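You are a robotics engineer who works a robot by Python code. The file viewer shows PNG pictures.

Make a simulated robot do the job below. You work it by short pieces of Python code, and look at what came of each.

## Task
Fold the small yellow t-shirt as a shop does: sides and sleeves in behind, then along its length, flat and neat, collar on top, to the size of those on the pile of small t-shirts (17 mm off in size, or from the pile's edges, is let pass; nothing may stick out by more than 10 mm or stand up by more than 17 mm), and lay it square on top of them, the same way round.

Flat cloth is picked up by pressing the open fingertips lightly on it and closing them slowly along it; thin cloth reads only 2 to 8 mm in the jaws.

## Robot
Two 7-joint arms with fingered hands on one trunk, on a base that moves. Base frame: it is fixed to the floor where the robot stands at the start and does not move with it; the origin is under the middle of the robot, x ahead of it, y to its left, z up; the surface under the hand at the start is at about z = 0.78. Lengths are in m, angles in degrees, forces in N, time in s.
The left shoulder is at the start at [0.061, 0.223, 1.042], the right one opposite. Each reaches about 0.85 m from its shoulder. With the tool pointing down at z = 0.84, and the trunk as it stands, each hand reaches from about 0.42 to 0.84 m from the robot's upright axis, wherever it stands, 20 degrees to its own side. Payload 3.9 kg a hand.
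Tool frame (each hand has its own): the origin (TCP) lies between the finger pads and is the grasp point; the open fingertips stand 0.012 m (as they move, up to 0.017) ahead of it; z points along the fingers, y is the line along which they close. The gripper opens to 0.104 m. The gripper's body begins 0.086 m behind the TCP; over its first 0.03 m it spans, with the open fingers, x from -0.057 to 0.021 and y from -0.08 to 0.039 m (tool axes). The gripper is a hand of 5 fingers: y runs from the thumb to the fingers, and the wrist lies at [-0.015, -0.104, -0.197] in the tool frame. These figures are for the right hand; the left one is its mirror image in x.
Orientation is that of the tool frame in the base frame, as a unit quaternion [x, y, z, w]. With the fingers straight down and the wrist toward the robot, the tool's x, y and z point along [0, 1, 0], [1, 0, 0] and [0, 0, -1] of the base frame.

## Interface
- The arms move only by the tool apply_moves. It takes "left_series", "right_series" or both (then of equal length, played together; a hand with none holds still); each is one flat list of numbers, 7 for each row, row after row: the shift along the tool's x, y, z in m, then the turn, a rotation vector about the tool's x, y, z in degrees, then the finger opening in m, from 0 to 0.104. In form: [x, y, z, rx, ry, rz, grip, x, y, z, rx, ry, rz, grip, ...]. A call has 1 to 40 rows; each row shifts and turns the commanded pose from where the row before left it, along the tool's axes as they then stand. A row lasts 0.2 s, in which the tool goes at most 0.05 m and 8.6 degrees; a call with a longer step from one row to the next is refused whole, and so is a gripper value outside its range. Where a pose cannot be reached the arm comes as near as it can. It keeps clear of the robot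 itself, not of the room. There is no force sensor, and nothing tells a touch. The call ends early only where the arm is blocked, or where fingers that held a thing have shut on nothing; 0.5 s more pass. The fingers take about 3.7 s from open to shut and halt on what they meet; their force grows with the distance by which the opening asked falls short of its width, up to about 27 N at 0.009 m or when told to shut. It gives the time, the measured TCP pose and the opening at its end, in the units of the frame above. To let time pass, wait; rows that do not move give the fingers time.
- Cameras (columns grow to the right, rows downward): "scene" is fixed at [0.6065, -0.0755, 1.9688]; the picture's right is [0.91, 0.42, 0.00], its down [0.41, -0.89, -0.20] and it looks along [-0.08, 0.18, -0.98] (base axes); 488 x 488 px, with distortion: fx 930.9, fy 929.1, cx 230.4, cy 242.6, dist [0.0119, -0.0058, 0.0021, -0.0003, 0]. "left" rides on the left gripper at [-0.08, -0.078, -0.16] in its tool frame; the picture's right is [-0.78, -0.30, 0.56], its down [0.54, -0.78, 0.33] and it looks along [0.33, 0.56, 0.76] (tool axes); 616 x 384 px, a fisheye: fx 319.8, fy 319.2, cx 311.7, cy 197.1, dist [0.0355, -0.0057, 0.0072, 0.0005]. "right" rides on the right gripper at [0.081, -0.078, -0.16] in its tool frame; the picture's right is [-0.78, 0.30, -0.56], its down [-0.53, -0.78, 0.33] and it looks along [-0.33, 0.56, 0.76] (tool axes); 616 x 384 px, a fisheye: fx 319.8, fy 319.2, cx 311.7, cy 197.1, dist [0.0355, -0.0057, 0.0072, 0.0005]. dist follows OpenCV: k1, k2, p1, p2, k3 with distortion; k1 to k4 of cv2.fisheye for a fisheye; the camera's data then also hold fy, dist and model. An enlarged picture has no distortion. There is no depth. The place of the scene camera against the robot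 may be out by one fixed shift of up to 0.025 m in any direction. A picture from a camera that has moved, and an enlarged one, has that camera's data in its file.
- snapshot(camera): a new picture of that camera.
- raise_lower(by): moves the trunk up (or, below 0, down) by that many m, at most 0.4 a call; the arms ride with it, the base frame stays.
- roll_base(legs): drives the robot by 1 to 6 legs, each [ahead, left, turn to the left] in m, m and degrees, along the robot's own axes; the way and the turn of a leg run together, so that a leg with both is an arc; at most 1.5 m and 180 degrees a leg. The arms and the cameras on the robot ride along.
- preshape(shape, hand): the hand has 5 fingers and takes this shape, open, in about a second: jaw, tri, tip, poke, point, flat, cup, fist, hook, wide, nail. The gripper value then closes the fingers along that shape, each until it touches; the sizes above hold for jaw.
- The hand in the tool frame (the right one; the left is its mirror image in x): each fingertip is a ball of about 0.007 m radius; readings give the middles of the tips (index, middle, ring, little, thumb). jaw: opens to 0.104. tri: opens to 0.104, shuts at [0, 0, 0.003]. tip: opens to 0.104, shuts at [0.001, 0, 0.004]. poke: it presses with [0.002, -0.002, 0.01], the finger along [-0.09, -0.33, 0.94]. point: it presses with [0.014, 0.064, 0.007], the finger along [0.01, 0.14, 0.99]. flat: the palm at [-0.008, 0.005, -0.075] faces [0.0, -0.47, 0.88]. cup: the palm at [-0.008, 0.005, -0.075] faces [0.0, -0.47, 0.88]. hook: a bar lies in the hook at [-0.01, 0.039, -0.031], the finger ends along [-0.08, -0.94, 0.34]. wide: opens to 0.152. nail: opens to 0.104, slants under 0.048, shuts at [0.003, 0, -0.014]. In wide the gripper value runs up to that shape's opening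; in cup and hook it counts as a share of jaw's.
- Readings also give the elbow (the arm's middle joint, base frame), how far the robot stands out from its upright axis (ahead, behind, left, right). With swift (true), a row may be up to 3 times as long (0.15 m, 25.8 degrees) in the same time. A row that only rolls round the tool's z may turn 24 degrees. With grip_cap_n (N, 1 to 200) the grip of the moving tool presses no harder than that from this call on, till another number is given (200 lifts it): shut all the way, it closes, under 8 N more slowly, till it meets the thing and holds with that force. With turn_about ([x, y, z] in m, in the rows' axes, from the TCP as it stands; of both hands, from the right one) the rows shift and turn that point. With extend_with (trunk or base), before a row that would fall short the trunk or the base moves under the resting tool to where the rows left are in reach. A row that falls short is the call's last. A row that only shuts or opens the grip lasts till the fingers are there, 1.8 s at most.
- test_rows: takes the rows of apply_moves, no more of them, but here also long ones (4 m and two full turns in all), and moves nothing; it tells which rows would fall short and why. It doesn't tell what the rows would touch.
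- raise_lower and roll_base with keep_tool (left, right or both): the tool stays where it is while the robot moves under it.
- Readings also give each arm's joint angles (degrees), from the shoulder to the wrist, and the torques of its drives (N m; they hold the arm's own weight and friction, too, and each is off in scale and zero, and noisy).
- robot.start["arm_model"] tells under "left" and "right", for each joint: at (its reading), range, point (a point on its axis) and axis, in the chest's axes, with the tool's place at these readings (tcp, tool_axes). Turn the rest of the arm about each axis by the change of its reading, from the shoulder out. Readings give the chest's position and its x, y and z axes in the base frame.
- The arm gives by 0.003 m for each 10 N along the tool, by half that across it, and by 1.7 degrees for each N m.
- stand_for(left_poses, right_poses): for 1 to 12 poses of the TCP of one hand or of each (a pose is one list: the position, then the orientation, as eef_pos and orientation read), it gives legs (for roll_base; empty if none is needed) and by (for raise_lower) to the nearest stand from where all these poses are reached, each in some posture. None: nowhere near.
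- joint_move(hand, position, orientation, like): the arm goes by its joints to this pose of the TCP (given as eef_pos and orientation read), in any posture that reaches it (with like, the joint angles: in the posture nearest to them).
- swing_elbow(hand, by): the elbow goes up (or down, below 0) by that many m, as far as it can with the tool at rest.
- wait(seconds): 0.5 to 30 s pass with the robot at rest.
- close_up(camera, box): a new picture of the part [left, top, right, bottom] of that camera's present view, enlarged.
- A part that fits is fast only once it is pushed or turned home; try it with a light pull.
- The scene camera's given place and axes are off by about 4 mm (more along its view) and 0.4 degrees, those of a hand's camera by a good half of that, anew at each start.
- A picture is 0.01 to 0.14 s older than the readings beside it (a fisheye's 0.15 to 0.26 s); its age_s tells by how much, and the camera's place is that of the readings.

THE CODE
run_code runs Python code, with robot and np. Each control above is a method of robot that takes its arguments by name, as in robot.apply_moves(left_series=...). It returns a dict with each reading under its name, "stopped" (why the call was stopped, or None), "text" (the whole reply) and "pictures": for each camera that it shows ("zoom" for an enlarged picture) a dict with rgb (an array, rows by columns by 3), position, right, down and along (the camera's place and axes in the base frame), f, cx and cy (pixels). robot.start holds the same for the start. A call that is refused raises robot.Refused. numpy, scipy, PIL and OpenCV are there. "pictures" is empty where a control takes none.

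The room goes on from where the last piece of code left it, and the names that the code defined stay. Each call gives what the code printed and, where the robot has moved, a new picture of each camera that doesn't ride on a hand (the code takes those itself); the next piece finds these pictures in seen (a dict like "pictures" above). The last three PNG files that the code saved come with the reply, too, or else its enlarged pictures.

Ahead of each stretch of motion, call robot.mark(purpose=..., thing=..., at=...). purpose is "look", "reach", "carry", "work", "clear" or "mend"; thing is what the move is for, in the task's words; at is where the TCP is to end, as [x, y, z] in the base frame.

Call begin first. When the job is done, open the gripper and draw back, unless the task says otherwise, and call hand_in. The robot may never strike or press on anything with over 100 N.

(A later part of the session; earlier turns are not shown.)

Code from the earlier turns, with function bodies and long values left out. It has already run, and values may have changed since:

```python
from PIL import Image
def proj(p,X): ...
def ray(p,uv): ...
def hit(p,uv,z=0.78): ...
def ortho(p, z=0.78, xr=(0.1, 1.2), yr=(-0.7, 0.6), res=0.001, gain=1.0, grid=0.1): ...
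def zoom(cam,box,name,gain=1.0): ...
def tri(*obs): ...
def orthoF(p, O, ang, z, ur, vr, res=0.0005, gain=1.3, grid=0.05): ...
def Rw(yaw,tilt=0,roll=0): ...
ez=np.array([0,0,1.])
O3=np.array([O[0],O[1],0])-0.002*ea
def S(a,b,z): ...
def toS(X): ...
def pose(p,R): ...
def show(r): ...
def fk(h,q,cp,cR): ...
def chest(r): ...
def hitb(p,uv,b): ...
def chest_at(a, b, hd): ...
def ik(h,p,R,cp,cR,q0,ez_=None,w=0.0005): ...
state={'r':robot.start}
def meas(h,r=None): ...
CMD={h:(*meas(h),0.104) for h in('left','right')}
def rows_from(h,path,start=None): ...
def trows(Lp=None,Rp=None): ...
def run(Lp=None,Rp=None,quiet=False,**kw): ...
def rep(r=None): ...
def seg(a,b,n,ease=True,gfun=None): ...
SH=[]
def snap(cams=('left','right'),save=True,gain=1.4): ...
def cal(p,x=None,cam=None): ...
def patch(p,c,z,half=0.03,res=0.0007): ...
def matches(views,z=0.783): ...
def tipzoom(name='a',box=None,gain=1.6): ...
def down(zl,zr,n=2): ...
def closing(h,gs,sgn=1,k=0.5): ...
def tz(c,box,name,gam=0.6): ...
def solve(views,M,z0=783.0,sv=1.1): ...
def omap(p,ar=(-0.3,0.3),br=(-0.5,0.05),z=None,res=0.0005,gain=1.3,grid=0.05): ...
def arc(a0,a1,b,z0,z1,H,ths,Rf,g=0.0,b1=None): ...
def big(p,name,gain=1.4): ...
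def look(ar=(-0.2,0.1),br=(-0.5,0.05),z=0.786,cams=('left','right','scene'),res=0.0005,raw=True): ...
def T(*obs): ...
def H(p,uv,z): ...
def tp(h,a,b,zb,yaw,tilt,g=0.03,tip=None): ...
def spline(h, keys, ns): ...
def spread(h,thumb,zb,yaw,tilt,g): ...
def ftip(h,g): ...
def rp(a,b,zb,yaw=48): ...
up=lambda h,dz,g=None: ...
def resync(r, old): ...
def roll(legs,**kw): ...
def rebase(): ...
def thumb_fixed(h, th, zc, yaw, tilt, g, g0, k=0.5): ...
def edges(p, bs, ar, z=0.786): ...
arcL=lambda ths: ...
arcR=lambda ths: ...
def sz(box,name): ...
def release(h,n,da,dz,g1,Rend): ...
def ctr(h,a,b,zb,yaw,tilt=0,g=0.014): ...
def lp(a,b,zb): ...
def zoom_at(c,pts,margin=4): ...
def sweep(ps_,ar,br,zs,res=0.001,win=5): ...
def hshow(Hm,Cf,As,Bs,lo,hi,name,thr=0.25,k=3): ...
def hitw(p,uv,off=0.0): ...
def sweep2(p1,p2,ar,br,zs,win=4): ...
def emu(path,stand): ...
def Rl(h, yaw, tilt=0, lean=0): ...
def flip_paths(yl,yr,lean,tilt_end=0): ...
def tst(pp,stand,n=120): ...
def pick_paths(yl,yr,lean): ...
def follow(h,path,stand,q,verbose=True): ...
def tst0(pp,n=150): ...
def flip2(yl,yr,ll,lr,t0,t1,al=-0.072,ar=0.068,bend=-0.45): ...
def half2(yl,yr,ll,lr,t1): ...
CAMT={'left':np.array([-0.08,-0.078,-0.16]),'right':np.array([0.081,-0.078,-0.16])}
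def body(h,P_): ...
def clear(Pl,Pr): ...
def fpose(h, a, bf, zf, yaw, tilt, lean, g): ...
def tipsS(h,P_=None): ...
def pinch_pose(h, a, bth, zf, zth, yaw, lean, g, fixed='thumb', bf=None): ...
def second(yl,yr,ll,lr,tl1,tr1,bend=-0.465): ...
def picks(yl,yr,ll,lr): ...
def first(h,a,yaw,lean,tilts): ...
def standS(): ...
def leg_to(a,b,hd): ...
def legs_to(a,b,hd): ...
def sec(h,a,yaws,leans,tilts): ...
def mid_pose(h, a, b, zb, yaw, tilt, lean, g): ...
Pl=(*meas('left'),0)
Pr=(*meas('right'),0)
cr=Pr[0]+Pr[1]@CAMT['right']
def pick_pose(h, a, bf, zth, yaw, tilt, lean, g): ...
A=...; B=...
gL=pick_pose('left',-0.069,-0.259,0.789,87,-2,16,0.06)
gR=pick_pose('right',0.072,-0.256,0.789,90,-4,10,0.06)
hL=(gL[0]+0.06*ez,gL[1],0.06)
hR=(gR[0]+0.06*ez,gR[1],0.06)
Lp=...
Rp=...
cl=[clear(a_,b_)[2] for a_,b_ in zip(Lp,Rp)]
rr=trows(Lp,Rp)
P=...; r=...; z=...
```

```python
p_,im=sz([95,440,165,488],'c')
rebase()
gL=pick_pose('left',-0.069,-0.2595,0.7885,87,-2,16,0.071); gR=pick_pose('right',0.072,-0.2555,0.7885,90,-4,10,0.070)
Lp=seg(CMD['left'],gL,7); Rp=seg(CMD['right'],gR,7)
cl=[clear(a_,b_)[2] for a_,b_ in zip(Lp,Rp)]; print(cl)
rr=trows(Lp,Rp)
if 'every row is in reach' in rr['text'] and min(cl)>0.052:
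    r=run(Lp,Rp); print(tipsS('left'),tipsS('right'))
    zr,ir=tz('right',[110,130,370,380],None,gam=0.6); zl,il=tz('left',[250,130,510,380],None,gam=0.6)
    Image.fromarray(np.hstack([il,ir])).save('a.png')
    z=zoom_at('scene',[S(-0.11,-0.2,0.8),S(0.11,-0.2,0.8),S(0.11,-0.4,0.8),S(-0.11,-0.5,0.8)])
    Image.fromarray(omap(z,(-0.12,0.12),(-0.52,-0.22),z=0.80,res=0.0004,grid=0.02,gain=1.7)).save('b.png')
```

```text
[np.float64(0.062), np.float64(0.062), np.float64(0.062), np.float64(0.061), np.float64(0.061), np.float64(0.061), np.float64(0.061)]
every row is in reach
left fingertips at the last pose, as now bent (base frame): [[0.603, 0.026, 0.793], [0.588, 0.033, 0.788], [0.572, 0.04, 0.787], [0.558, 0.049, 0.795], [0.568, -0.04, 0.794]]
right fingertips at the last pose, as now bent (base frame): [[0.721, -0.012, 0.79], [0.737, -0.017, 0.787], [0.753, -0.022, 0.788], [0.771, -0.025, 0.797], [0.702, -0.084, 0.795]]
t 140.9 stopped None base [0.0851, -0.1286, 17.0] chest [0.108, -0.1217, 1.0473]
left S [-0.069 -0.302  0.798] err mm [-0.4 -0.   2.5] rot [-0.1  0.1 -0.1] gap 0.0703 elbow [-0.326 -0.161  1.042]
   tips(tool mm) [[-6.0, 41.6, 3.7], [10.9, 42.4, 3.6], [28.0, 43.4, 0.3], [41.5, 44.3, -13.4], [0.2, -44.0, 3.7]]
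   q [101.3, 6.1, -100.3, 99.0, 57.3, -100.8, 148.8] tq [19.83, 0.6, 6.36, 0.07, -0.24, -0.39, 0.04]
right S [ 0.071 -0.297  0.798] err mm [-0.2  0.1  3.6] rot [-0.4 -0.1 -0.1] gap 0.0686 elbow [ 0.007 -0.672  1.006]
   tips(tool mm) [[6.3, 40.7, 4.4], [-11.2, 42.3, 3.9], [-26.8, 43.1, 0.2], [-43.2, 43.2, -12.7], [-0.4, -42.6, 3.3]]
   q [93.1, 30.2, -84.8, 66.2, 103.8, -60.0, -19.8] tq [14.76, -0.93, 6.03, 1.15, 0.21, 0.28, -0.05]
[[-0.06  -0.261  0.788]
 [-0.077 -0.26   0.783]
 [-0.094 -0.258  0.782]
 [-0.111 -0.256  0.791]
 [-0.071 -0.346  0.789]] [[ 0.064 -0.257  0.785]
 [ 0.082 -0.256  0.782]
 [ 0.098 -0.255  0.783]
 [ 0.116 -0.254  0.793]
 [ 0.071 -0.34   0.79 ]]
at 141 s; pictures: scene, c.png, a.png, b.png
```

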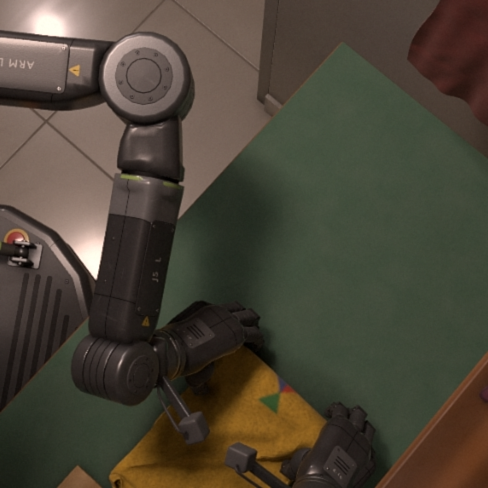

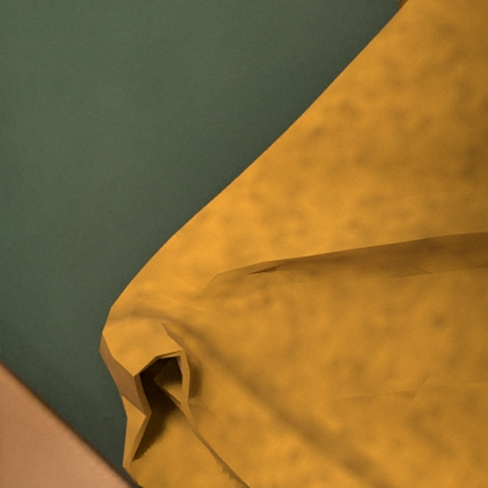

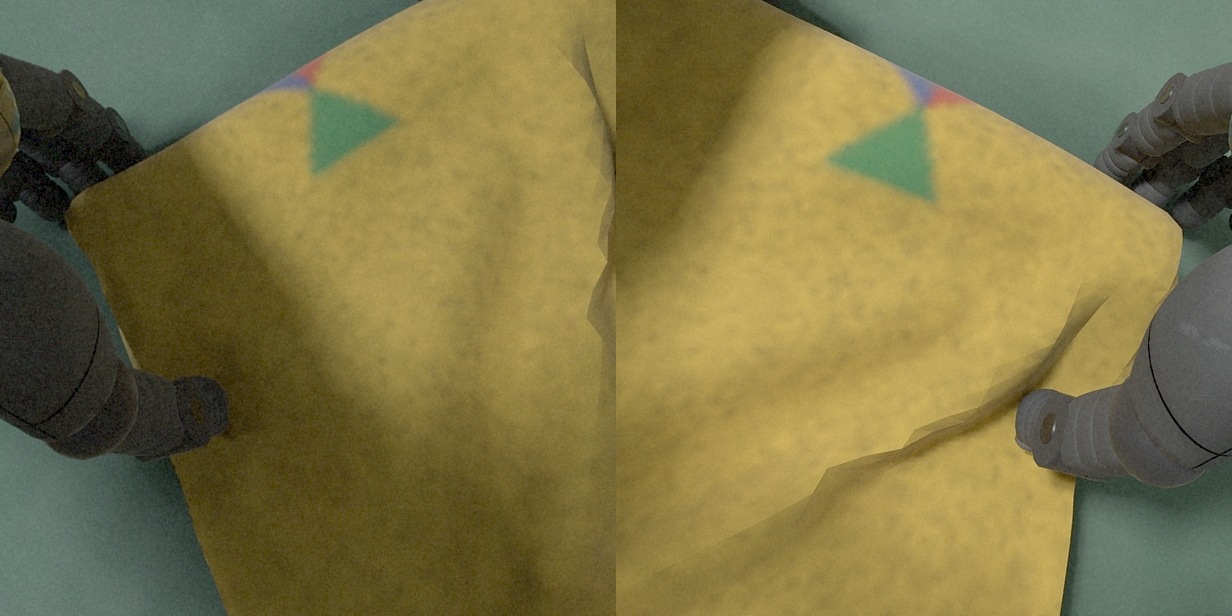

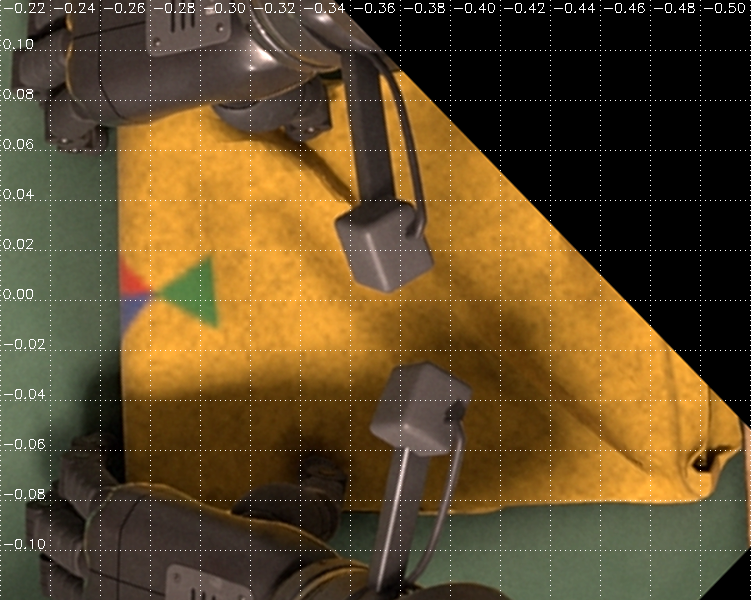

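```python
gs=[0.066,0.061,0.056,0.051,0.046,0.041]
Lp=[pick_pose('left',-0.069,-0.2595,0.7888,87,-2.5,16,g) for g in gs]; Rp=[pick_pose('right',0.072,-0.2555,0.7897,90,-5,10,g-0.001) for g in gs]
cl=[clear(a_,b_)[2] for a_,b_ in zip(Lp,Rp)]; print(min(cl))
def view(tag=''):
    zr,ir=tz('right',[110,130,370,380],None,gam=0.6); zl,il=tz('left',[250,130,510,380],None,gam=0.6)
    Image.fromarray(np.hstack([il,ir])).save('a.png')
    z=zoom_at('scene',[S(-0.11,-0.2,0.8),S(0.11,-0.2,0.8),S(0.11,-0.4,0.8),S(-0.11,-0.5,0.8)])
    Image.fromarray(omap(z,(-0.12,0.12),(-0.52,-0.22),z=0.80,res=0.0004,grid=0.02,gain=1.7)).save('b.png')
    return zl,zr,z
if min(cl)>0.052:
    r=run(Lp,Rp,grip_cap_n=12); print(tipsS('left'),tipsS('right')); V=view()
```

```text
0.061
t 143.2 stopped None base [0.0851, -0.1286, 17.0] chest [0.1087, -0.1212, 1.0472]
left S [-0.069 -0.286  0.797] err mm [-0.4  0.9  1.2] rot [-0.3 -0.   0. ] gap 0.0395 elbow [-0.335 -0.15   1.042]
   tips(tool mm) [[-5.8, 28.5, 3.9], [10.6, 28.2, 5.0], [27.5, 27.5, -0.5], [43.0, 28.4, -11.3], [-1.6, -27.3, 2.3]]
   q [101.2, 8.5, -100.3, 99.5, 56.6, -99.5, 147.4] tq [20.92, 0.56, 6.84, -0.4, -0.31, -0.39, -0.02]
right S [ 0.071 -0.282  0.797] err mm [-0.2  0.2  1.7] rot [ 0.2  0.1 -0.1] gap 0.0372 elbow [ 0.003 -0.65   1.007]
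   tips(tool mm) [[6.1, 26.0, 4.0], [-10.4, 27.0, 2.9], [-26.6, 28.2, -0.4], [-43.0, 29.4, -12.1], [-0.3, -26.8, 3.0]]
   q [93.7, 26.3, -84.9, 61.4, 103.7, -61.9, -20.3] tq [16.58, -1.3, 7.1, 1.31, 0.39, 0.22, -0.01]
[[-0.061 -0.258  0.787]
 [-0.077 -0.258  0.781]
 [-0.094 -0.258  0.782]
 [-0.112 -0.256  0.788]
 [-0.068 -0.314  0.79 ]] [[ 0.064 -0.257  0.785]
 [ 0.081 -0.256  0.783]
 [ 0.097 -0.254  0.784]
 [ 0.116 -0.252  0.792]
 [ 0.071 -0.309  0.79 ]]
at 144 s; pictures: scene, a.png, b.png
```

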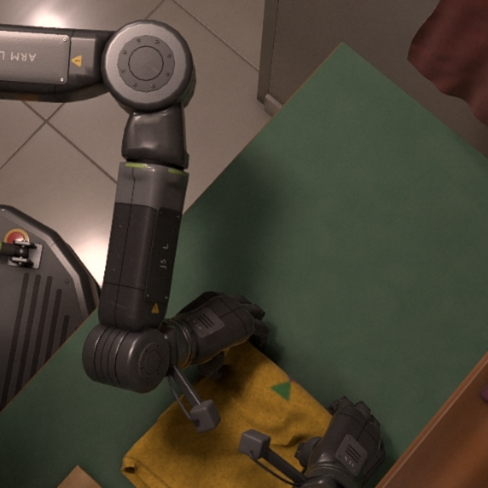

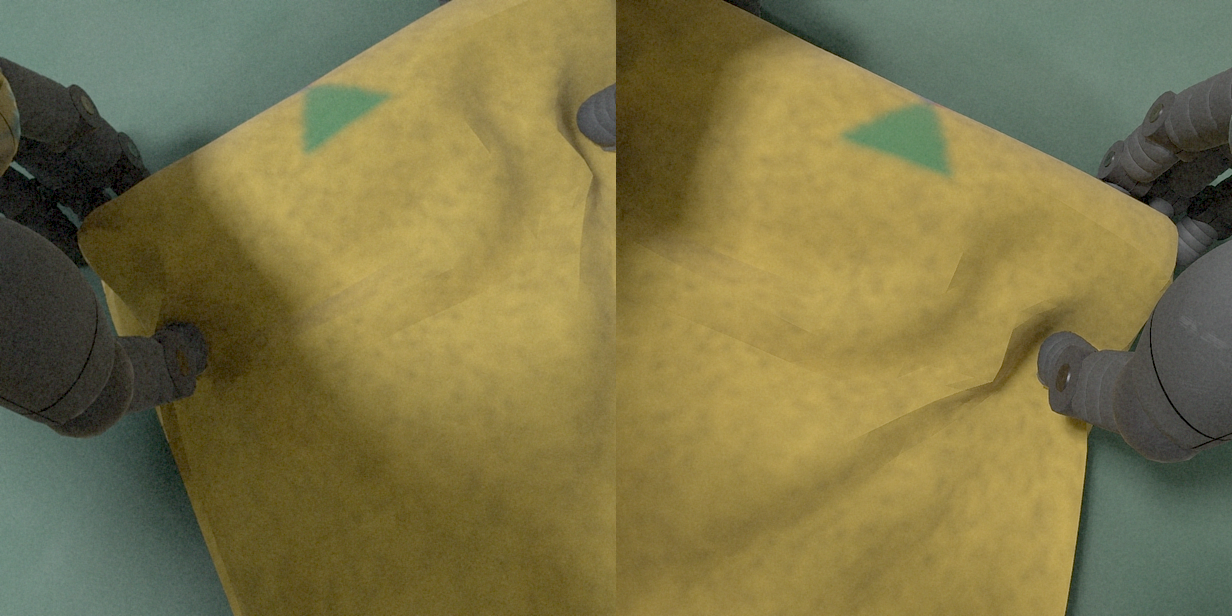

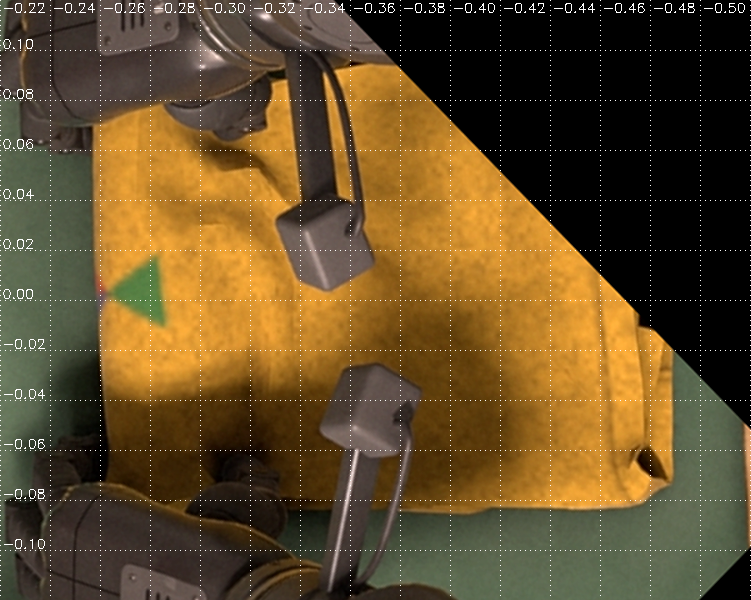

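```python
gs=[0.036,0.031,0.026,0.021,0.016]
tl_=[-3.5,-4.5,-5.5,-6.5,-7.5]; tr_=[-6,-7,-8,-9,-10]
Lp=[pick_pose('left',-0.069,-0.2595,0.7888,87,t,16,g) for g,t in zip(gs,tl_)]; Rp=[pick_pose('right',0.072,-0.2555,0.7895,90,t,10,g) for g,t in zip(gs,tr_)]
cl=[clear(a_,b_)[2] for a_,b_ in zip(Lp,Rp)]; print(min(cl)); rr=trows(Lp,Rp)
if min(cl)>0.052 and 'every row is in reach' in rr['text']:
    r=run(Lp,Rp,grip_cap_n=12); print(tipsS('left'),tipsS('right')); V=view()
```

```text
0.06
every row is in reach
left fingertips at the last pose, as now bent (base frame): [[0.609, 0.044, 0.79], [0.593, 0.05, 0.785], [0.579, 0.057, 0.785], [0.562, 0.066, 0.791], [0.581, -0.006, 0.797]]
right fingertips at the last pose, as now bent (base frame): [[0.727, 0.005, 0.789], [0.743, -0.001, 0.786], [0.759, -0.006, 0.787], [0.776, -0.009, 0.796], [0.715, -0.049, 0.798]]
t 145.6 stopped None base [0.0851, -0.1286, 17.0] chest [0.1086, -0.1214, 1.0472]
left S [-0.07  -0.273  0.798] err mm [-0.7  1.1  2.6] rot [-0.4  0.   0.1] gap 0.0182 elbow [-0.351 -0.133  1.039]
   tips(tool mm) [[-6.8, 13.1, 3.5], [10.9, 14.2, 2.6], [26.6, 12.9, 0.6], [43.3, 14.1, -12.7], [-1.8, -8.5, 0.6]]
   q [100.5, 12.7, -98.0, 99.5, 58.4, -95.9, 144.2] tq [19.39, 0.22, 6.61, 0.69, 0.17, -0.16, 0.08]
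right S [ 0.071 -0.271  0.796] err mm [-0.5 -0.6  1.1] rot [-0.  -0.2 -0.1] gap 0.0174 elbow [-0.006 -0.617  1.014]
   tips(tool mm) [[6.0, 11.5, 2.2], [-11.3, 12.5, 1.7], [-26.8, 11.0, 0.1], [-43.2, 11.8, -12.3], [1.3, -8.6, 1.1]]
   q [95.3, 20.4, -86.2, 53.7, 103.2, -66.5, -20.5] tq [17.44, -1.44, 6.8, 1.52, 0.35, 0.8, 0.07]
[[-0.061 -0.261  0.788]
 [-0.079 -0.259  0.784]
 [-0.094 -0.26   0.781]
 [-0.114 -0.257  0.789]
 [-0.068 -0.282  0.792]] [[ 0.065 -0.259  0.786]
 [ 0.082 -0.259  0.784]
 [ 0.097 -0.261  0.783]
 [ 0.116 -0.258  0.792]
 [ 0.069 -0.279  0.79 ]]
at 146 s; pictures: scene, a.png, b.png
```

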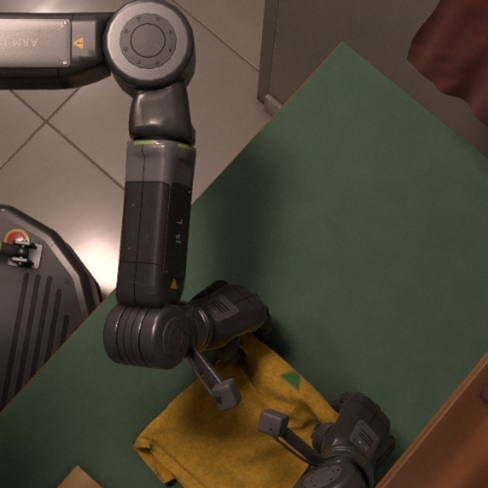

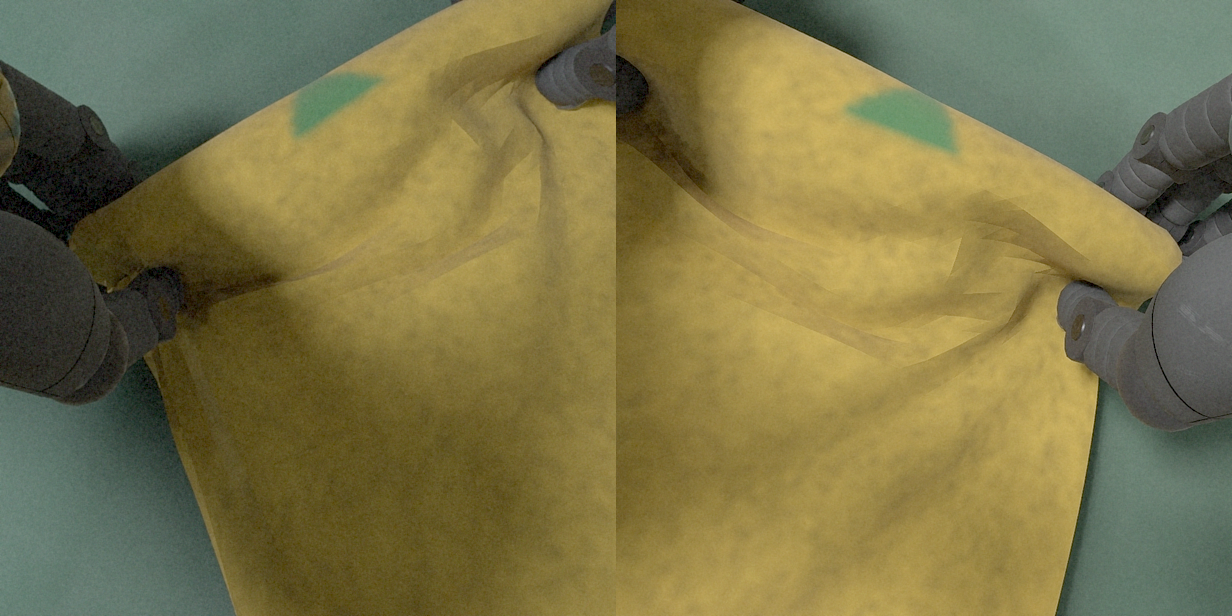

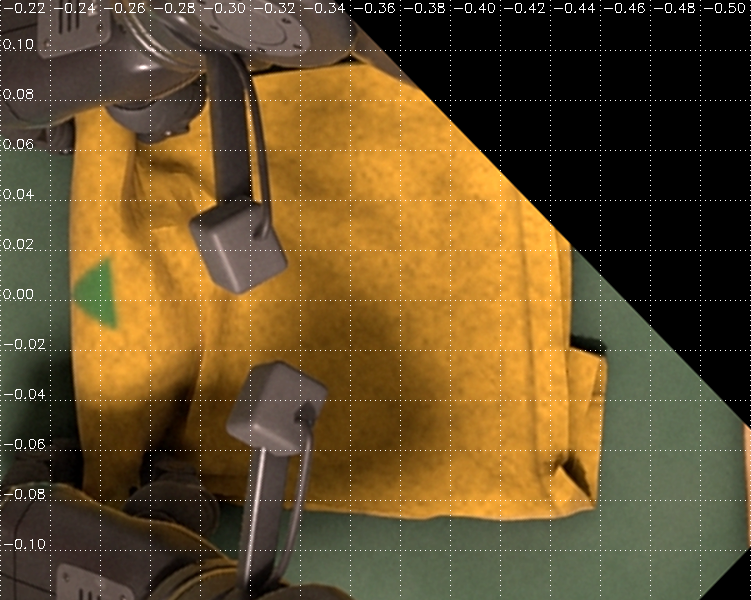

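```python
Lp=[pick_pose('left',-0.069,-0.2600,0.7895,87,-8,16,g) for g in (0.011,0.006,0.0,0.0)]; Rp=[pick_pose('right',0.072,-0.2565,0.7897,90,-10,10,g) for g in (0.011,0.006,0.0,0.0)]
r=run(Lp,Rp,grip_cap_n=12)
robot.mark(purpose='carry',thing='folded yellow t-shirt onto the pile of small t-shirts',at=[float(x) for x in S(-0.08,-0.64,0.85)])
Lp=seg(CMD['left'],(S(-0.070,-0.280,0.845),Rl('left',87,-8,16),0.0),6); Rp=seg(CMD['right'],(S(0.072,-0.277,0.845),Rl('right',90,-10,10),0.0),6)
cl=[clear(a_,b_)[2] for a_,b_ in zip(Lp,Rp)]; print(min(cl)); rr=trows(Lp,Rp)
if min(cl)>0.052 and 'every row is in reach' in rr['text'] and r['left_finger_gap']>0.006 and r['right_finger_gap']>0.006:
    r=run(Lp,Rp)
V=view()
```

```text
t 147.6 stopped None base [0.085, -0.1286, 17.0] chest [0.1087, -0.1215, 1.0471]
left S [-0.069 -0.271  0.798] err mm [-0.3  0.   1.5] rot [ 0.   0.1 -0.1] gap 0.0101 elbow [-0.354 -0.13   1.038]
   tips(tool mm) [[-5.9, 10.9, 4.6], [11.6, 11.0, 4.3], [27.2, 6.4, -0.3], [42.6, 9.0, -11.5], [-0.9, -8.7, 2.3]]
   q [100.4, 13.3, -97.6, 99.3, 58.8, -95.3, 143.6] tq [22.91, 1.65, 7.26, -0.78, -0.66, -0.68, -0.02]
right S [ 0.071 -0.268  0.798] err mm [-0.2 -0.6  1.9] rot [-0.1 -0.1 -0.1] gap 0.0073 elbow [-0.007 -0.614  1.015]
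   tips(tool mm) [[6.4, 9.3, 3.3], [-11.2, 9.3, 4.0], [-26.8, 4.4, 0.2], [-41.5, 6.0, -12.0], [1.2, -10.1, 2.5]]
   q [95.4, 19.8, -86.0, 52.8, 103.2, -66.7, -20.7] tq [16.87, -2.42, 6.97, 1.46, 0.41, 0.73, 0.01]
0.059
every row is in reach
left fingertips at the last pose, as now bent (base frame): [[0.599, 0.023, 0.842], [0.584, 0.029, 0.837], [0.567, 0.032, 0.837], [0.552, 0.041, 0.844], [0.586, 0.007, 0.845]]
right fingertips at the last pose, as now bent (base frame): [[0.719, -0.019, 0.841], [0.735, -0.025, 0.84], [0.749, -0.034, 0.84], [0.766, -0.036, 0.849], [0.718, -0.038, 0.846]]
t 149.5 stopped None base [0.0851, -0.1286, 17.0] chest [0.1092, -0.1212, 1.0471]
left S [-0.07  -0.28   0.846] err mm [-0.1 -0.1  1.2] rot [ 0.   0.1 -0.1] gap 0.0095 elbow [-0.352 -0.134  1.064]
   tips(tool mm) [[-6.4, 12.4, 3.7], [11.6, 11.0, 4.3], [27.2, 6.4, -0.3], [42.6, 9.0, -11.5], [-1.1, -10.0, 1.9]]
   q [104.8, 12.6, -93.9, 100.3, 63.7, -99.4, 142.8] tq [23.65, 1.45, 8.21, -1.05, -0.67, -0.4, -0.03]
right S [ 0.072 -0.277  0.846] err mm [-0.2 -0.1  1.2] rot [-0.1 -0.1 -0.1] gap 0.0053 elbow [-0.002 -0.626  1.036]
   tips(tool mm) [[5.8, 10.5, 3.6], [-11.4, 9.1, 4.0], [-26.8, 4.4, 0.2], [-42.8, 6.3, -12.1], [0.9, -8.8, 1.8]]
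   q [99.2, 22.1, -84.2, 56.2, 103.4, -71.0, -18.1] tq [18.13, -1.85, 7.46, 1.2, 0.38, 0.42, 0.0]
at 150 s; pictures: scene, a.png, b.png
```

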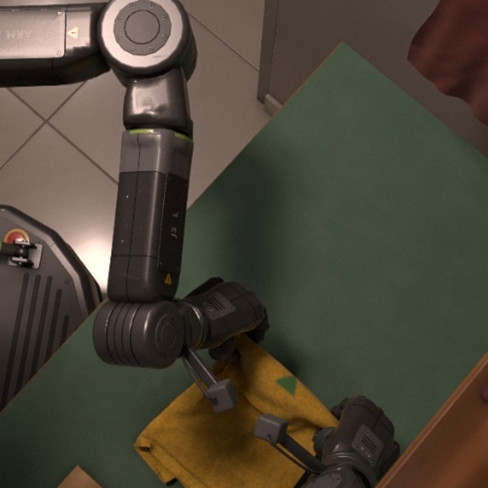

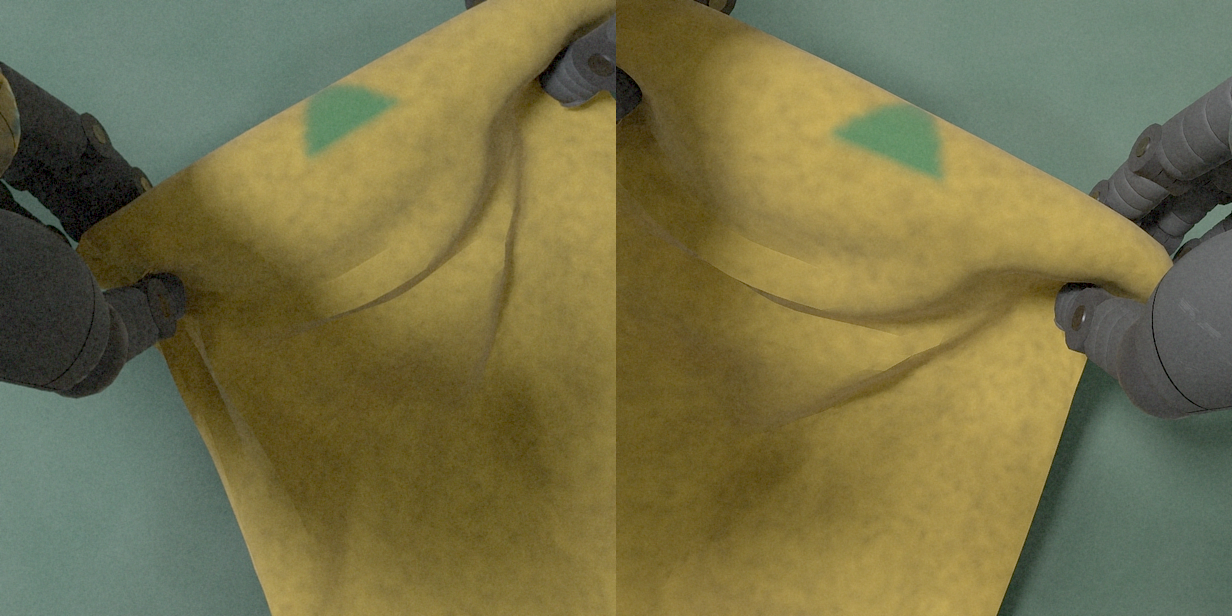

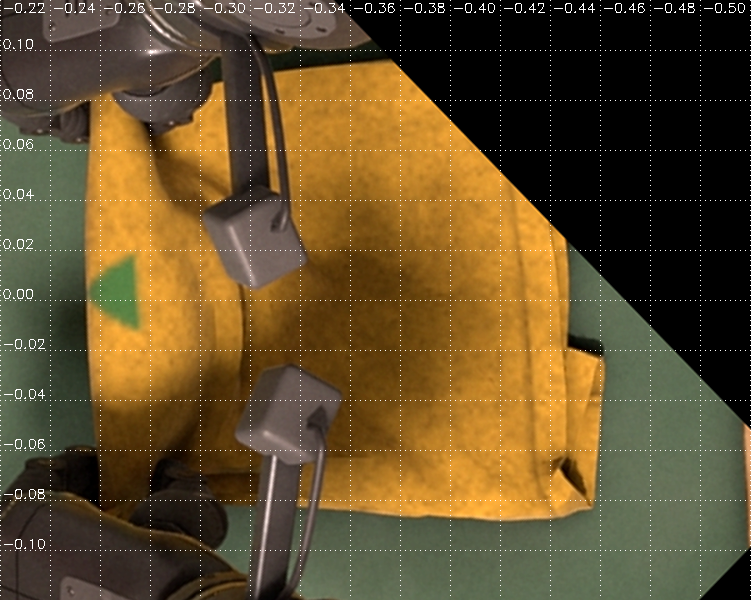

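```python
rep(); print(standS()); print(state['r']['trunk travel left (down, up)'])
print({h:(toS(CMD[h][0]).round(4),CMD[h][2]) for h in CMD})
P=snap(('left','right'),save=False); big(P['left'],'left',1.5); big(P['right'],'right',1.5)
```

```text
t 149.5 stopped None base [0.0851, -0.1286, 17.0] chest [0.1092, -0.1212, 1.0471]
left S [-0.07  -0.28   0.846] err mm [-0.1 -0.1  1.2] rot [ 0.   0.1 -0.1] gap 0.0095 elbow [-0.352 -0.134  1.064]
   tips(tool mm) [[-6.4, 12.4, 3.7], [11.6, 11.0, 4.3], [27.2, 6.4, -0.3], [42.6, 9.0, -11.5], [-1.1, -10.0, 1.9]]
   q [104.8, 12.6, -93.9, 100.3, 63.7, -99.4, 142.8] tq [23.65, 1.45, 8.21, -1.05, -0.67, -0.4, -0.03]
right S [ 0.072 -0.277  0.846] err mm [-0.2 -0.1  1.2] rot [-0.1 -0.1 -0.1] gap 0.0053 elbow [-0.002 -0.626  1.036]
   tips(tool mm) [[5.8, 10.5, 3.6], [-11.4, 9.1, 4.0], [-26.8, 4.4, 0.2], [-42.8, 6.3, -12.1], [0.9, -8.8, 1.8]]
   q [99.2, 22.1, -84.2, 56.2, 103.4, -71.0, -18.1] tq [18.13, -1.85, 7.46, 1.2, 0.38, 0.42, 0.0]
[-0.496 -0.584 36.5  ]
[-0.166, 0.225]
{'left': (array([-0.07 , -0.28 ,  0.845]), 0.0), 'right': (array([ 0.072, -0.277,  0.845]), 0.0)}
at 150 s; pictures: left.png, right.png
```

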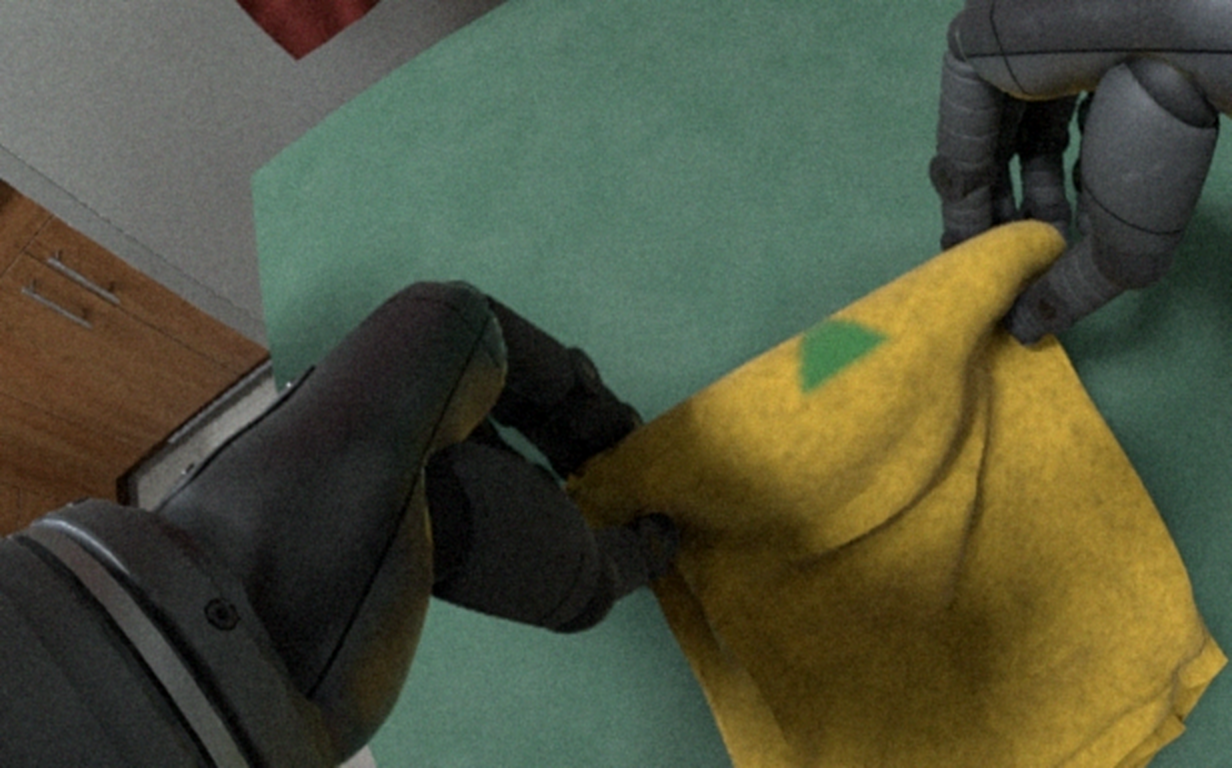

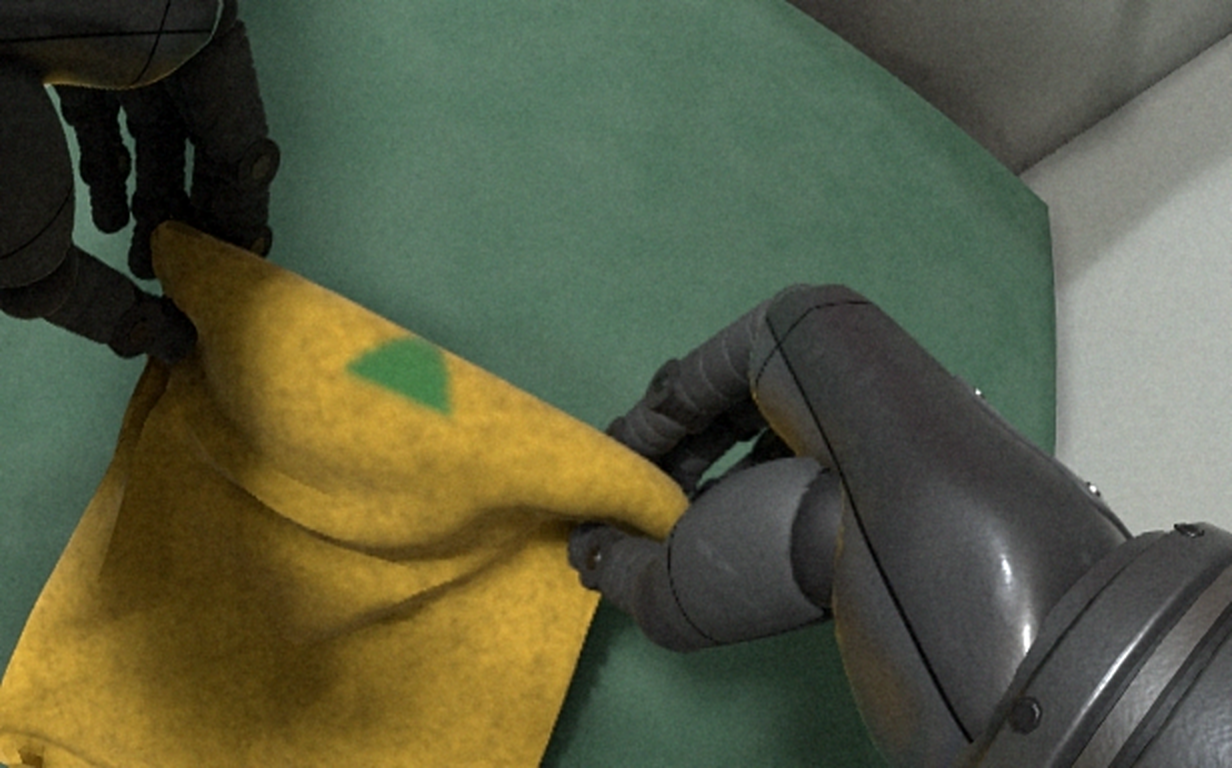

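```python
PA=6.0; PO=np.array([-0.095,-0.643])   # pile frame: fold edge middle, axis angle
def PS(u,v,z):
    c,s=np.cos(np.radians(PA)),np.sin(np.radians(PA)); return S(PO[0]+c*u-s*v,PO[1]+s*u+c*v,z)
def toP(X):
    q=toS(X); c,s=np.cos(np.radians(PA)),np.sin(np.radians(PA)); d0,d1=q[...,0]-PO[0],q[...,1]-PO[1]
    return np.stack([c*d0+s*d1,-s*d0+c*d1,q[...,2]],-1)
HW=0.0715
def pair(u,z,tilt,yaw=0,v=0,ll=15,lr=11,hw=HW,g=0.0):
    c,s=np.cos(np.radians(yaw)),np.sin(np.radians(yaw))
    return ((PS(u-s*hw,v+c*hw,z),Rl('left',PA+yaw-2,tilt,ll),g),(PS(u+s*hw,v-c*hw,z),Rl('right',PA+yaw,tilt,lr),g))
lift={'left':[(S(-0.070,b,z),Rl('left',87,t,16),0.0) for b,z,t in((-0.29,0.92,-6),(-0.295,1.0,-3),(-0.295,1.065,0))],
      'right':[(S(0.072,b+0.002,z),Rl('right',90,t,10),0.0) for b,z,t in((-0.29,0.92,-8),(-0.295,1.0,-4),(-0.295,1.065,0))]}
lay=[pair(0.15,1.065,0,28),pair(0.23,1.06,0),pair(0.21,1.02,0),pair(0.15,0.97,10),pair(0.09,0.91,22),pair(0.03,0.855,35),pair(0.025,0.845,40),pair(-0.03,0.85,40)]
for stand in((-0.58,-0.62,5),(-0.56,-0.62,5),(-0.60,-0.64,6),(-0.58,-0.60,0),(-0.56,-0.63,12)):
    pp={'left':lift['left']+emu([x[0] for x in lay],stand),'right':lift['right']+emu([x[1] for x in lay],stand)}
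    print(stand,tst0(pp,130))
print([clear(*x)[2] for x in lay])
```

```text
(-0.58, -0.62, 5) ['right : row 11 (row 11: joint 4 at its end ; short by 0.017 m and 0.0 degrees; the last pose is in reach with the trunk moved by 0']
(-0.56, -0.62, 5) ['right : row 11 (row 11: joint 4 at its end ; short by 0.035 m and 0.0 degrees; the last pose is in reach with the trunk moved by 0']
(-0.6, -0.64, 6) ['every row is in reach']
(-0.58, -0.6, 0) ['every row is in reach']
(-0.56, -0.63, 12) ['right : row 9, 10, 11 (row 9: joint 4 at its end ; short by 0.008 m and 1.0 degrees; the last pose is in reach with the trunk move']
[np.float64(0.061), np.float64(0.061), np.float64(0.061), np.float64(0.062), np.float64(0.063), np.float64(0.064), np.float64(0.064), np.float64(0.064)]
at 150 s; pictures: scene
```

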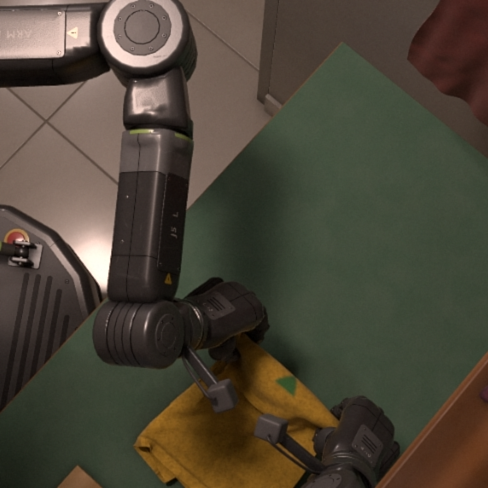

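```python
Lp=spline('left',[(S(-0.071,-0.305,0.915),Rl('left',87,-6,16),0.0),(S(-0.072,-0.315,0.995),Rl('left',87,-3,15),0.0),(S(-0.072,-0.315,1.06),Rl('left',87,0,15),0.0)],[5,5,5])
Rp=spline('right',[(S(0.072,-0.303,0.915),Rl('right',90,-8,10),0.0),(S(0.072,-0.313,0.995),Rl('right',89,-4,11),0.0),(S(0.072,-0.313,1.06),Rl('right',89,0,11),0.0)],[5,5,5])
cl=[clear(a_,b_)[2] for a_,b_ in zip(Lp,Rp)]; print(min(cl)); rr=trows(Lp,Rp)
if min(cl)>0.052 and 'every row is in reach' in rr['text']:
    r=run(Lp,Rp)
    P=snap(('left','right'),save=False); big(P['left'],'left',1.5); big(P['right'],'right',1.5)
    z=zoom_at('scene',[S(-0.11,-0.25,1.05),S(0.11,-0.25,1.05),S(0.11,-0.38,1.05),S(-0.11,-0.38,1.05)]); Image.fromarray(np.clip(z['rgb']*1.7,0,255).astype(np.uint8)).save('b.png')
```

```text
0.061
every row is in reach
left fingertips at the last pose, as now bent (base frame): [[0.586, -0.008, 1.058], [0.57, -0.002, 1.054], [0.553, 0.0, 1.053], [0.538, 0.009, 1.061], [0.572, -0.026, 1.059]]
right fingertips at the last pose, as now bent (base frame): [[0.709, -0.051, 1.058], [0.723, -0.058, 1.055], [0.737, -0.068, 1.056], [0.753, -0.072, 1.065], [0.706, -0.071, 1.059]]
t 153.2 stopped None base [0.0851, -0.1286, 17.0] chest [0.109, -0.1217, 1.0469]
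left S [-0.073 -0.315  1.061] err mm [-0.7 -0.3  0.9] rot [-0.1  0.1  0.1] gap 0.0095 elbow [-0.373 -0.217  1.246]
   tips(tool mm) [[-6.4, 12.4, 3.7], [11.6, 11.0, 4.3], [27.2, 6.4, -0.3], [42.6, 9.0, -11.5], [-1.1, -10.0, 1.9]]
   q [139.5, 3.3, -97.0, 87.4, 92.0, -102.8, 132.7] tq [20.09, 5.48, 6.19, -4.94, -0.91, -0.43, 0.05]
right S [ 0.072 -0.313  1.061] err mm [-0.2 -0.1  1.1] rot [ 0.2  0.2 -0.2] gap 0.0039 elbow [-0.005 -0.664  1.126]
   tips(tool mm) [[6.6, 9.1, 4.7], [-11.4, 9.1, 4.0], [-26.7, 2.8, -0.2], [-41.9, 5.1, -11.6], [1.9, -8.9, 2.0]]
   q [116.2, 27.6, -76.4, 56.6, 112.2, -83.0, -14.6] tq [16.07, -2.32, 6.98, 0.28, 0.43, 0.62, -0.01]
at 154 s; pictures: scene, left.png, right.png, b.png
```

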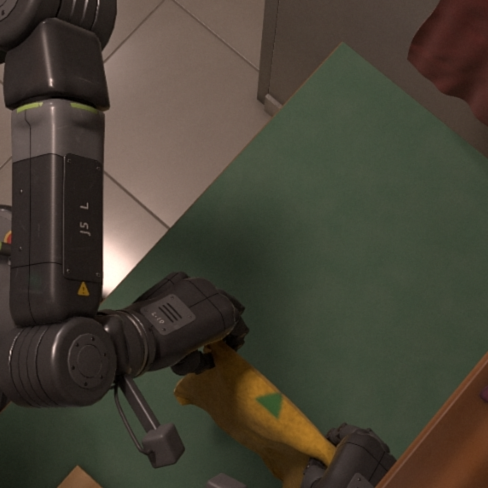

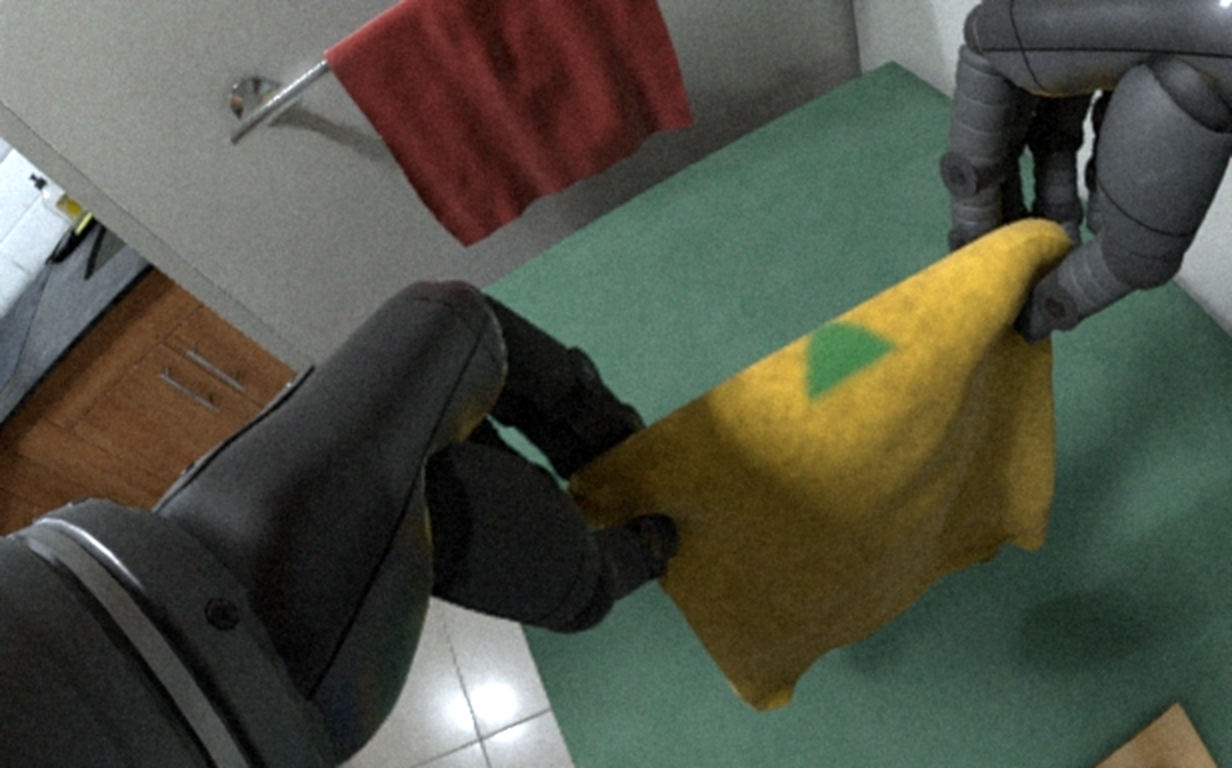

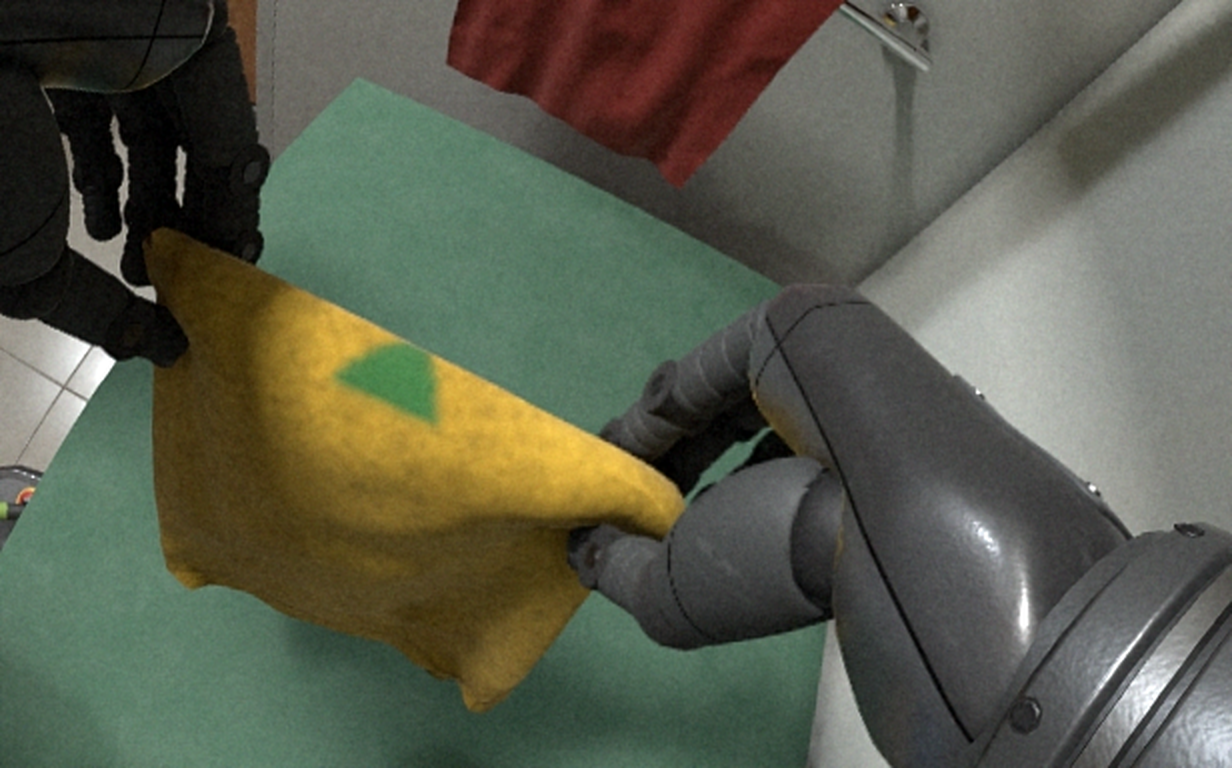

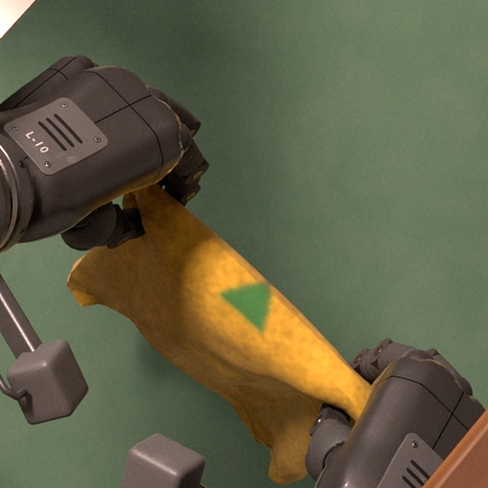

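```python
zl,il=tz('left',[340,190,540,380],'left',gam=0.5); zr,ir=tz('right',[65,190,285,380],'right',gam=0.5)
print(il.shape,ir.shape)
z=zoom_at('scene',[S(-0.11,-0.29,0.87),S(0.11,-0.29,0.87),S(0.11,-0.38,0.87),S(-0.11,-0.38,0.87)])
Image.fromarray(np.hstack([omap(q_,(-0.12,0.12),(-0.40,-0.26),z=0.87,res=0.0004,grid=0.02,gain=2.0) for q_ in (z,zl,zr)])).save('b.png')
print(T((P['left'],(762/2,710/2)),(P['right'],(190/2,588/2))), T((P['left'],(1040/2,548/2)),(P['right'],(476/2,712/2))))
print('green',T((P['left'],(811/2,399/2)),(P['right'],(335/2,377/2))), T((P['left'],(896/2,345/2)),(P['right'],(437/2,424/2))))
```

```text
(616, 616, 3) (616, 616, 3)
(array([-0.094, -0.375,  0.816]), [0.0031, 0.0031]) (array([ 0.088, -0.373,  0.882]), [0.0, 0.0])
green (array([-0.014, -0.323,  1.084]), [0.0002, 0.0002]) (array([ 0.014, -0.321,  1.084]), [0.0001, 0.0001])
at 154 s; pictures: left.png, right.png, b.png
```

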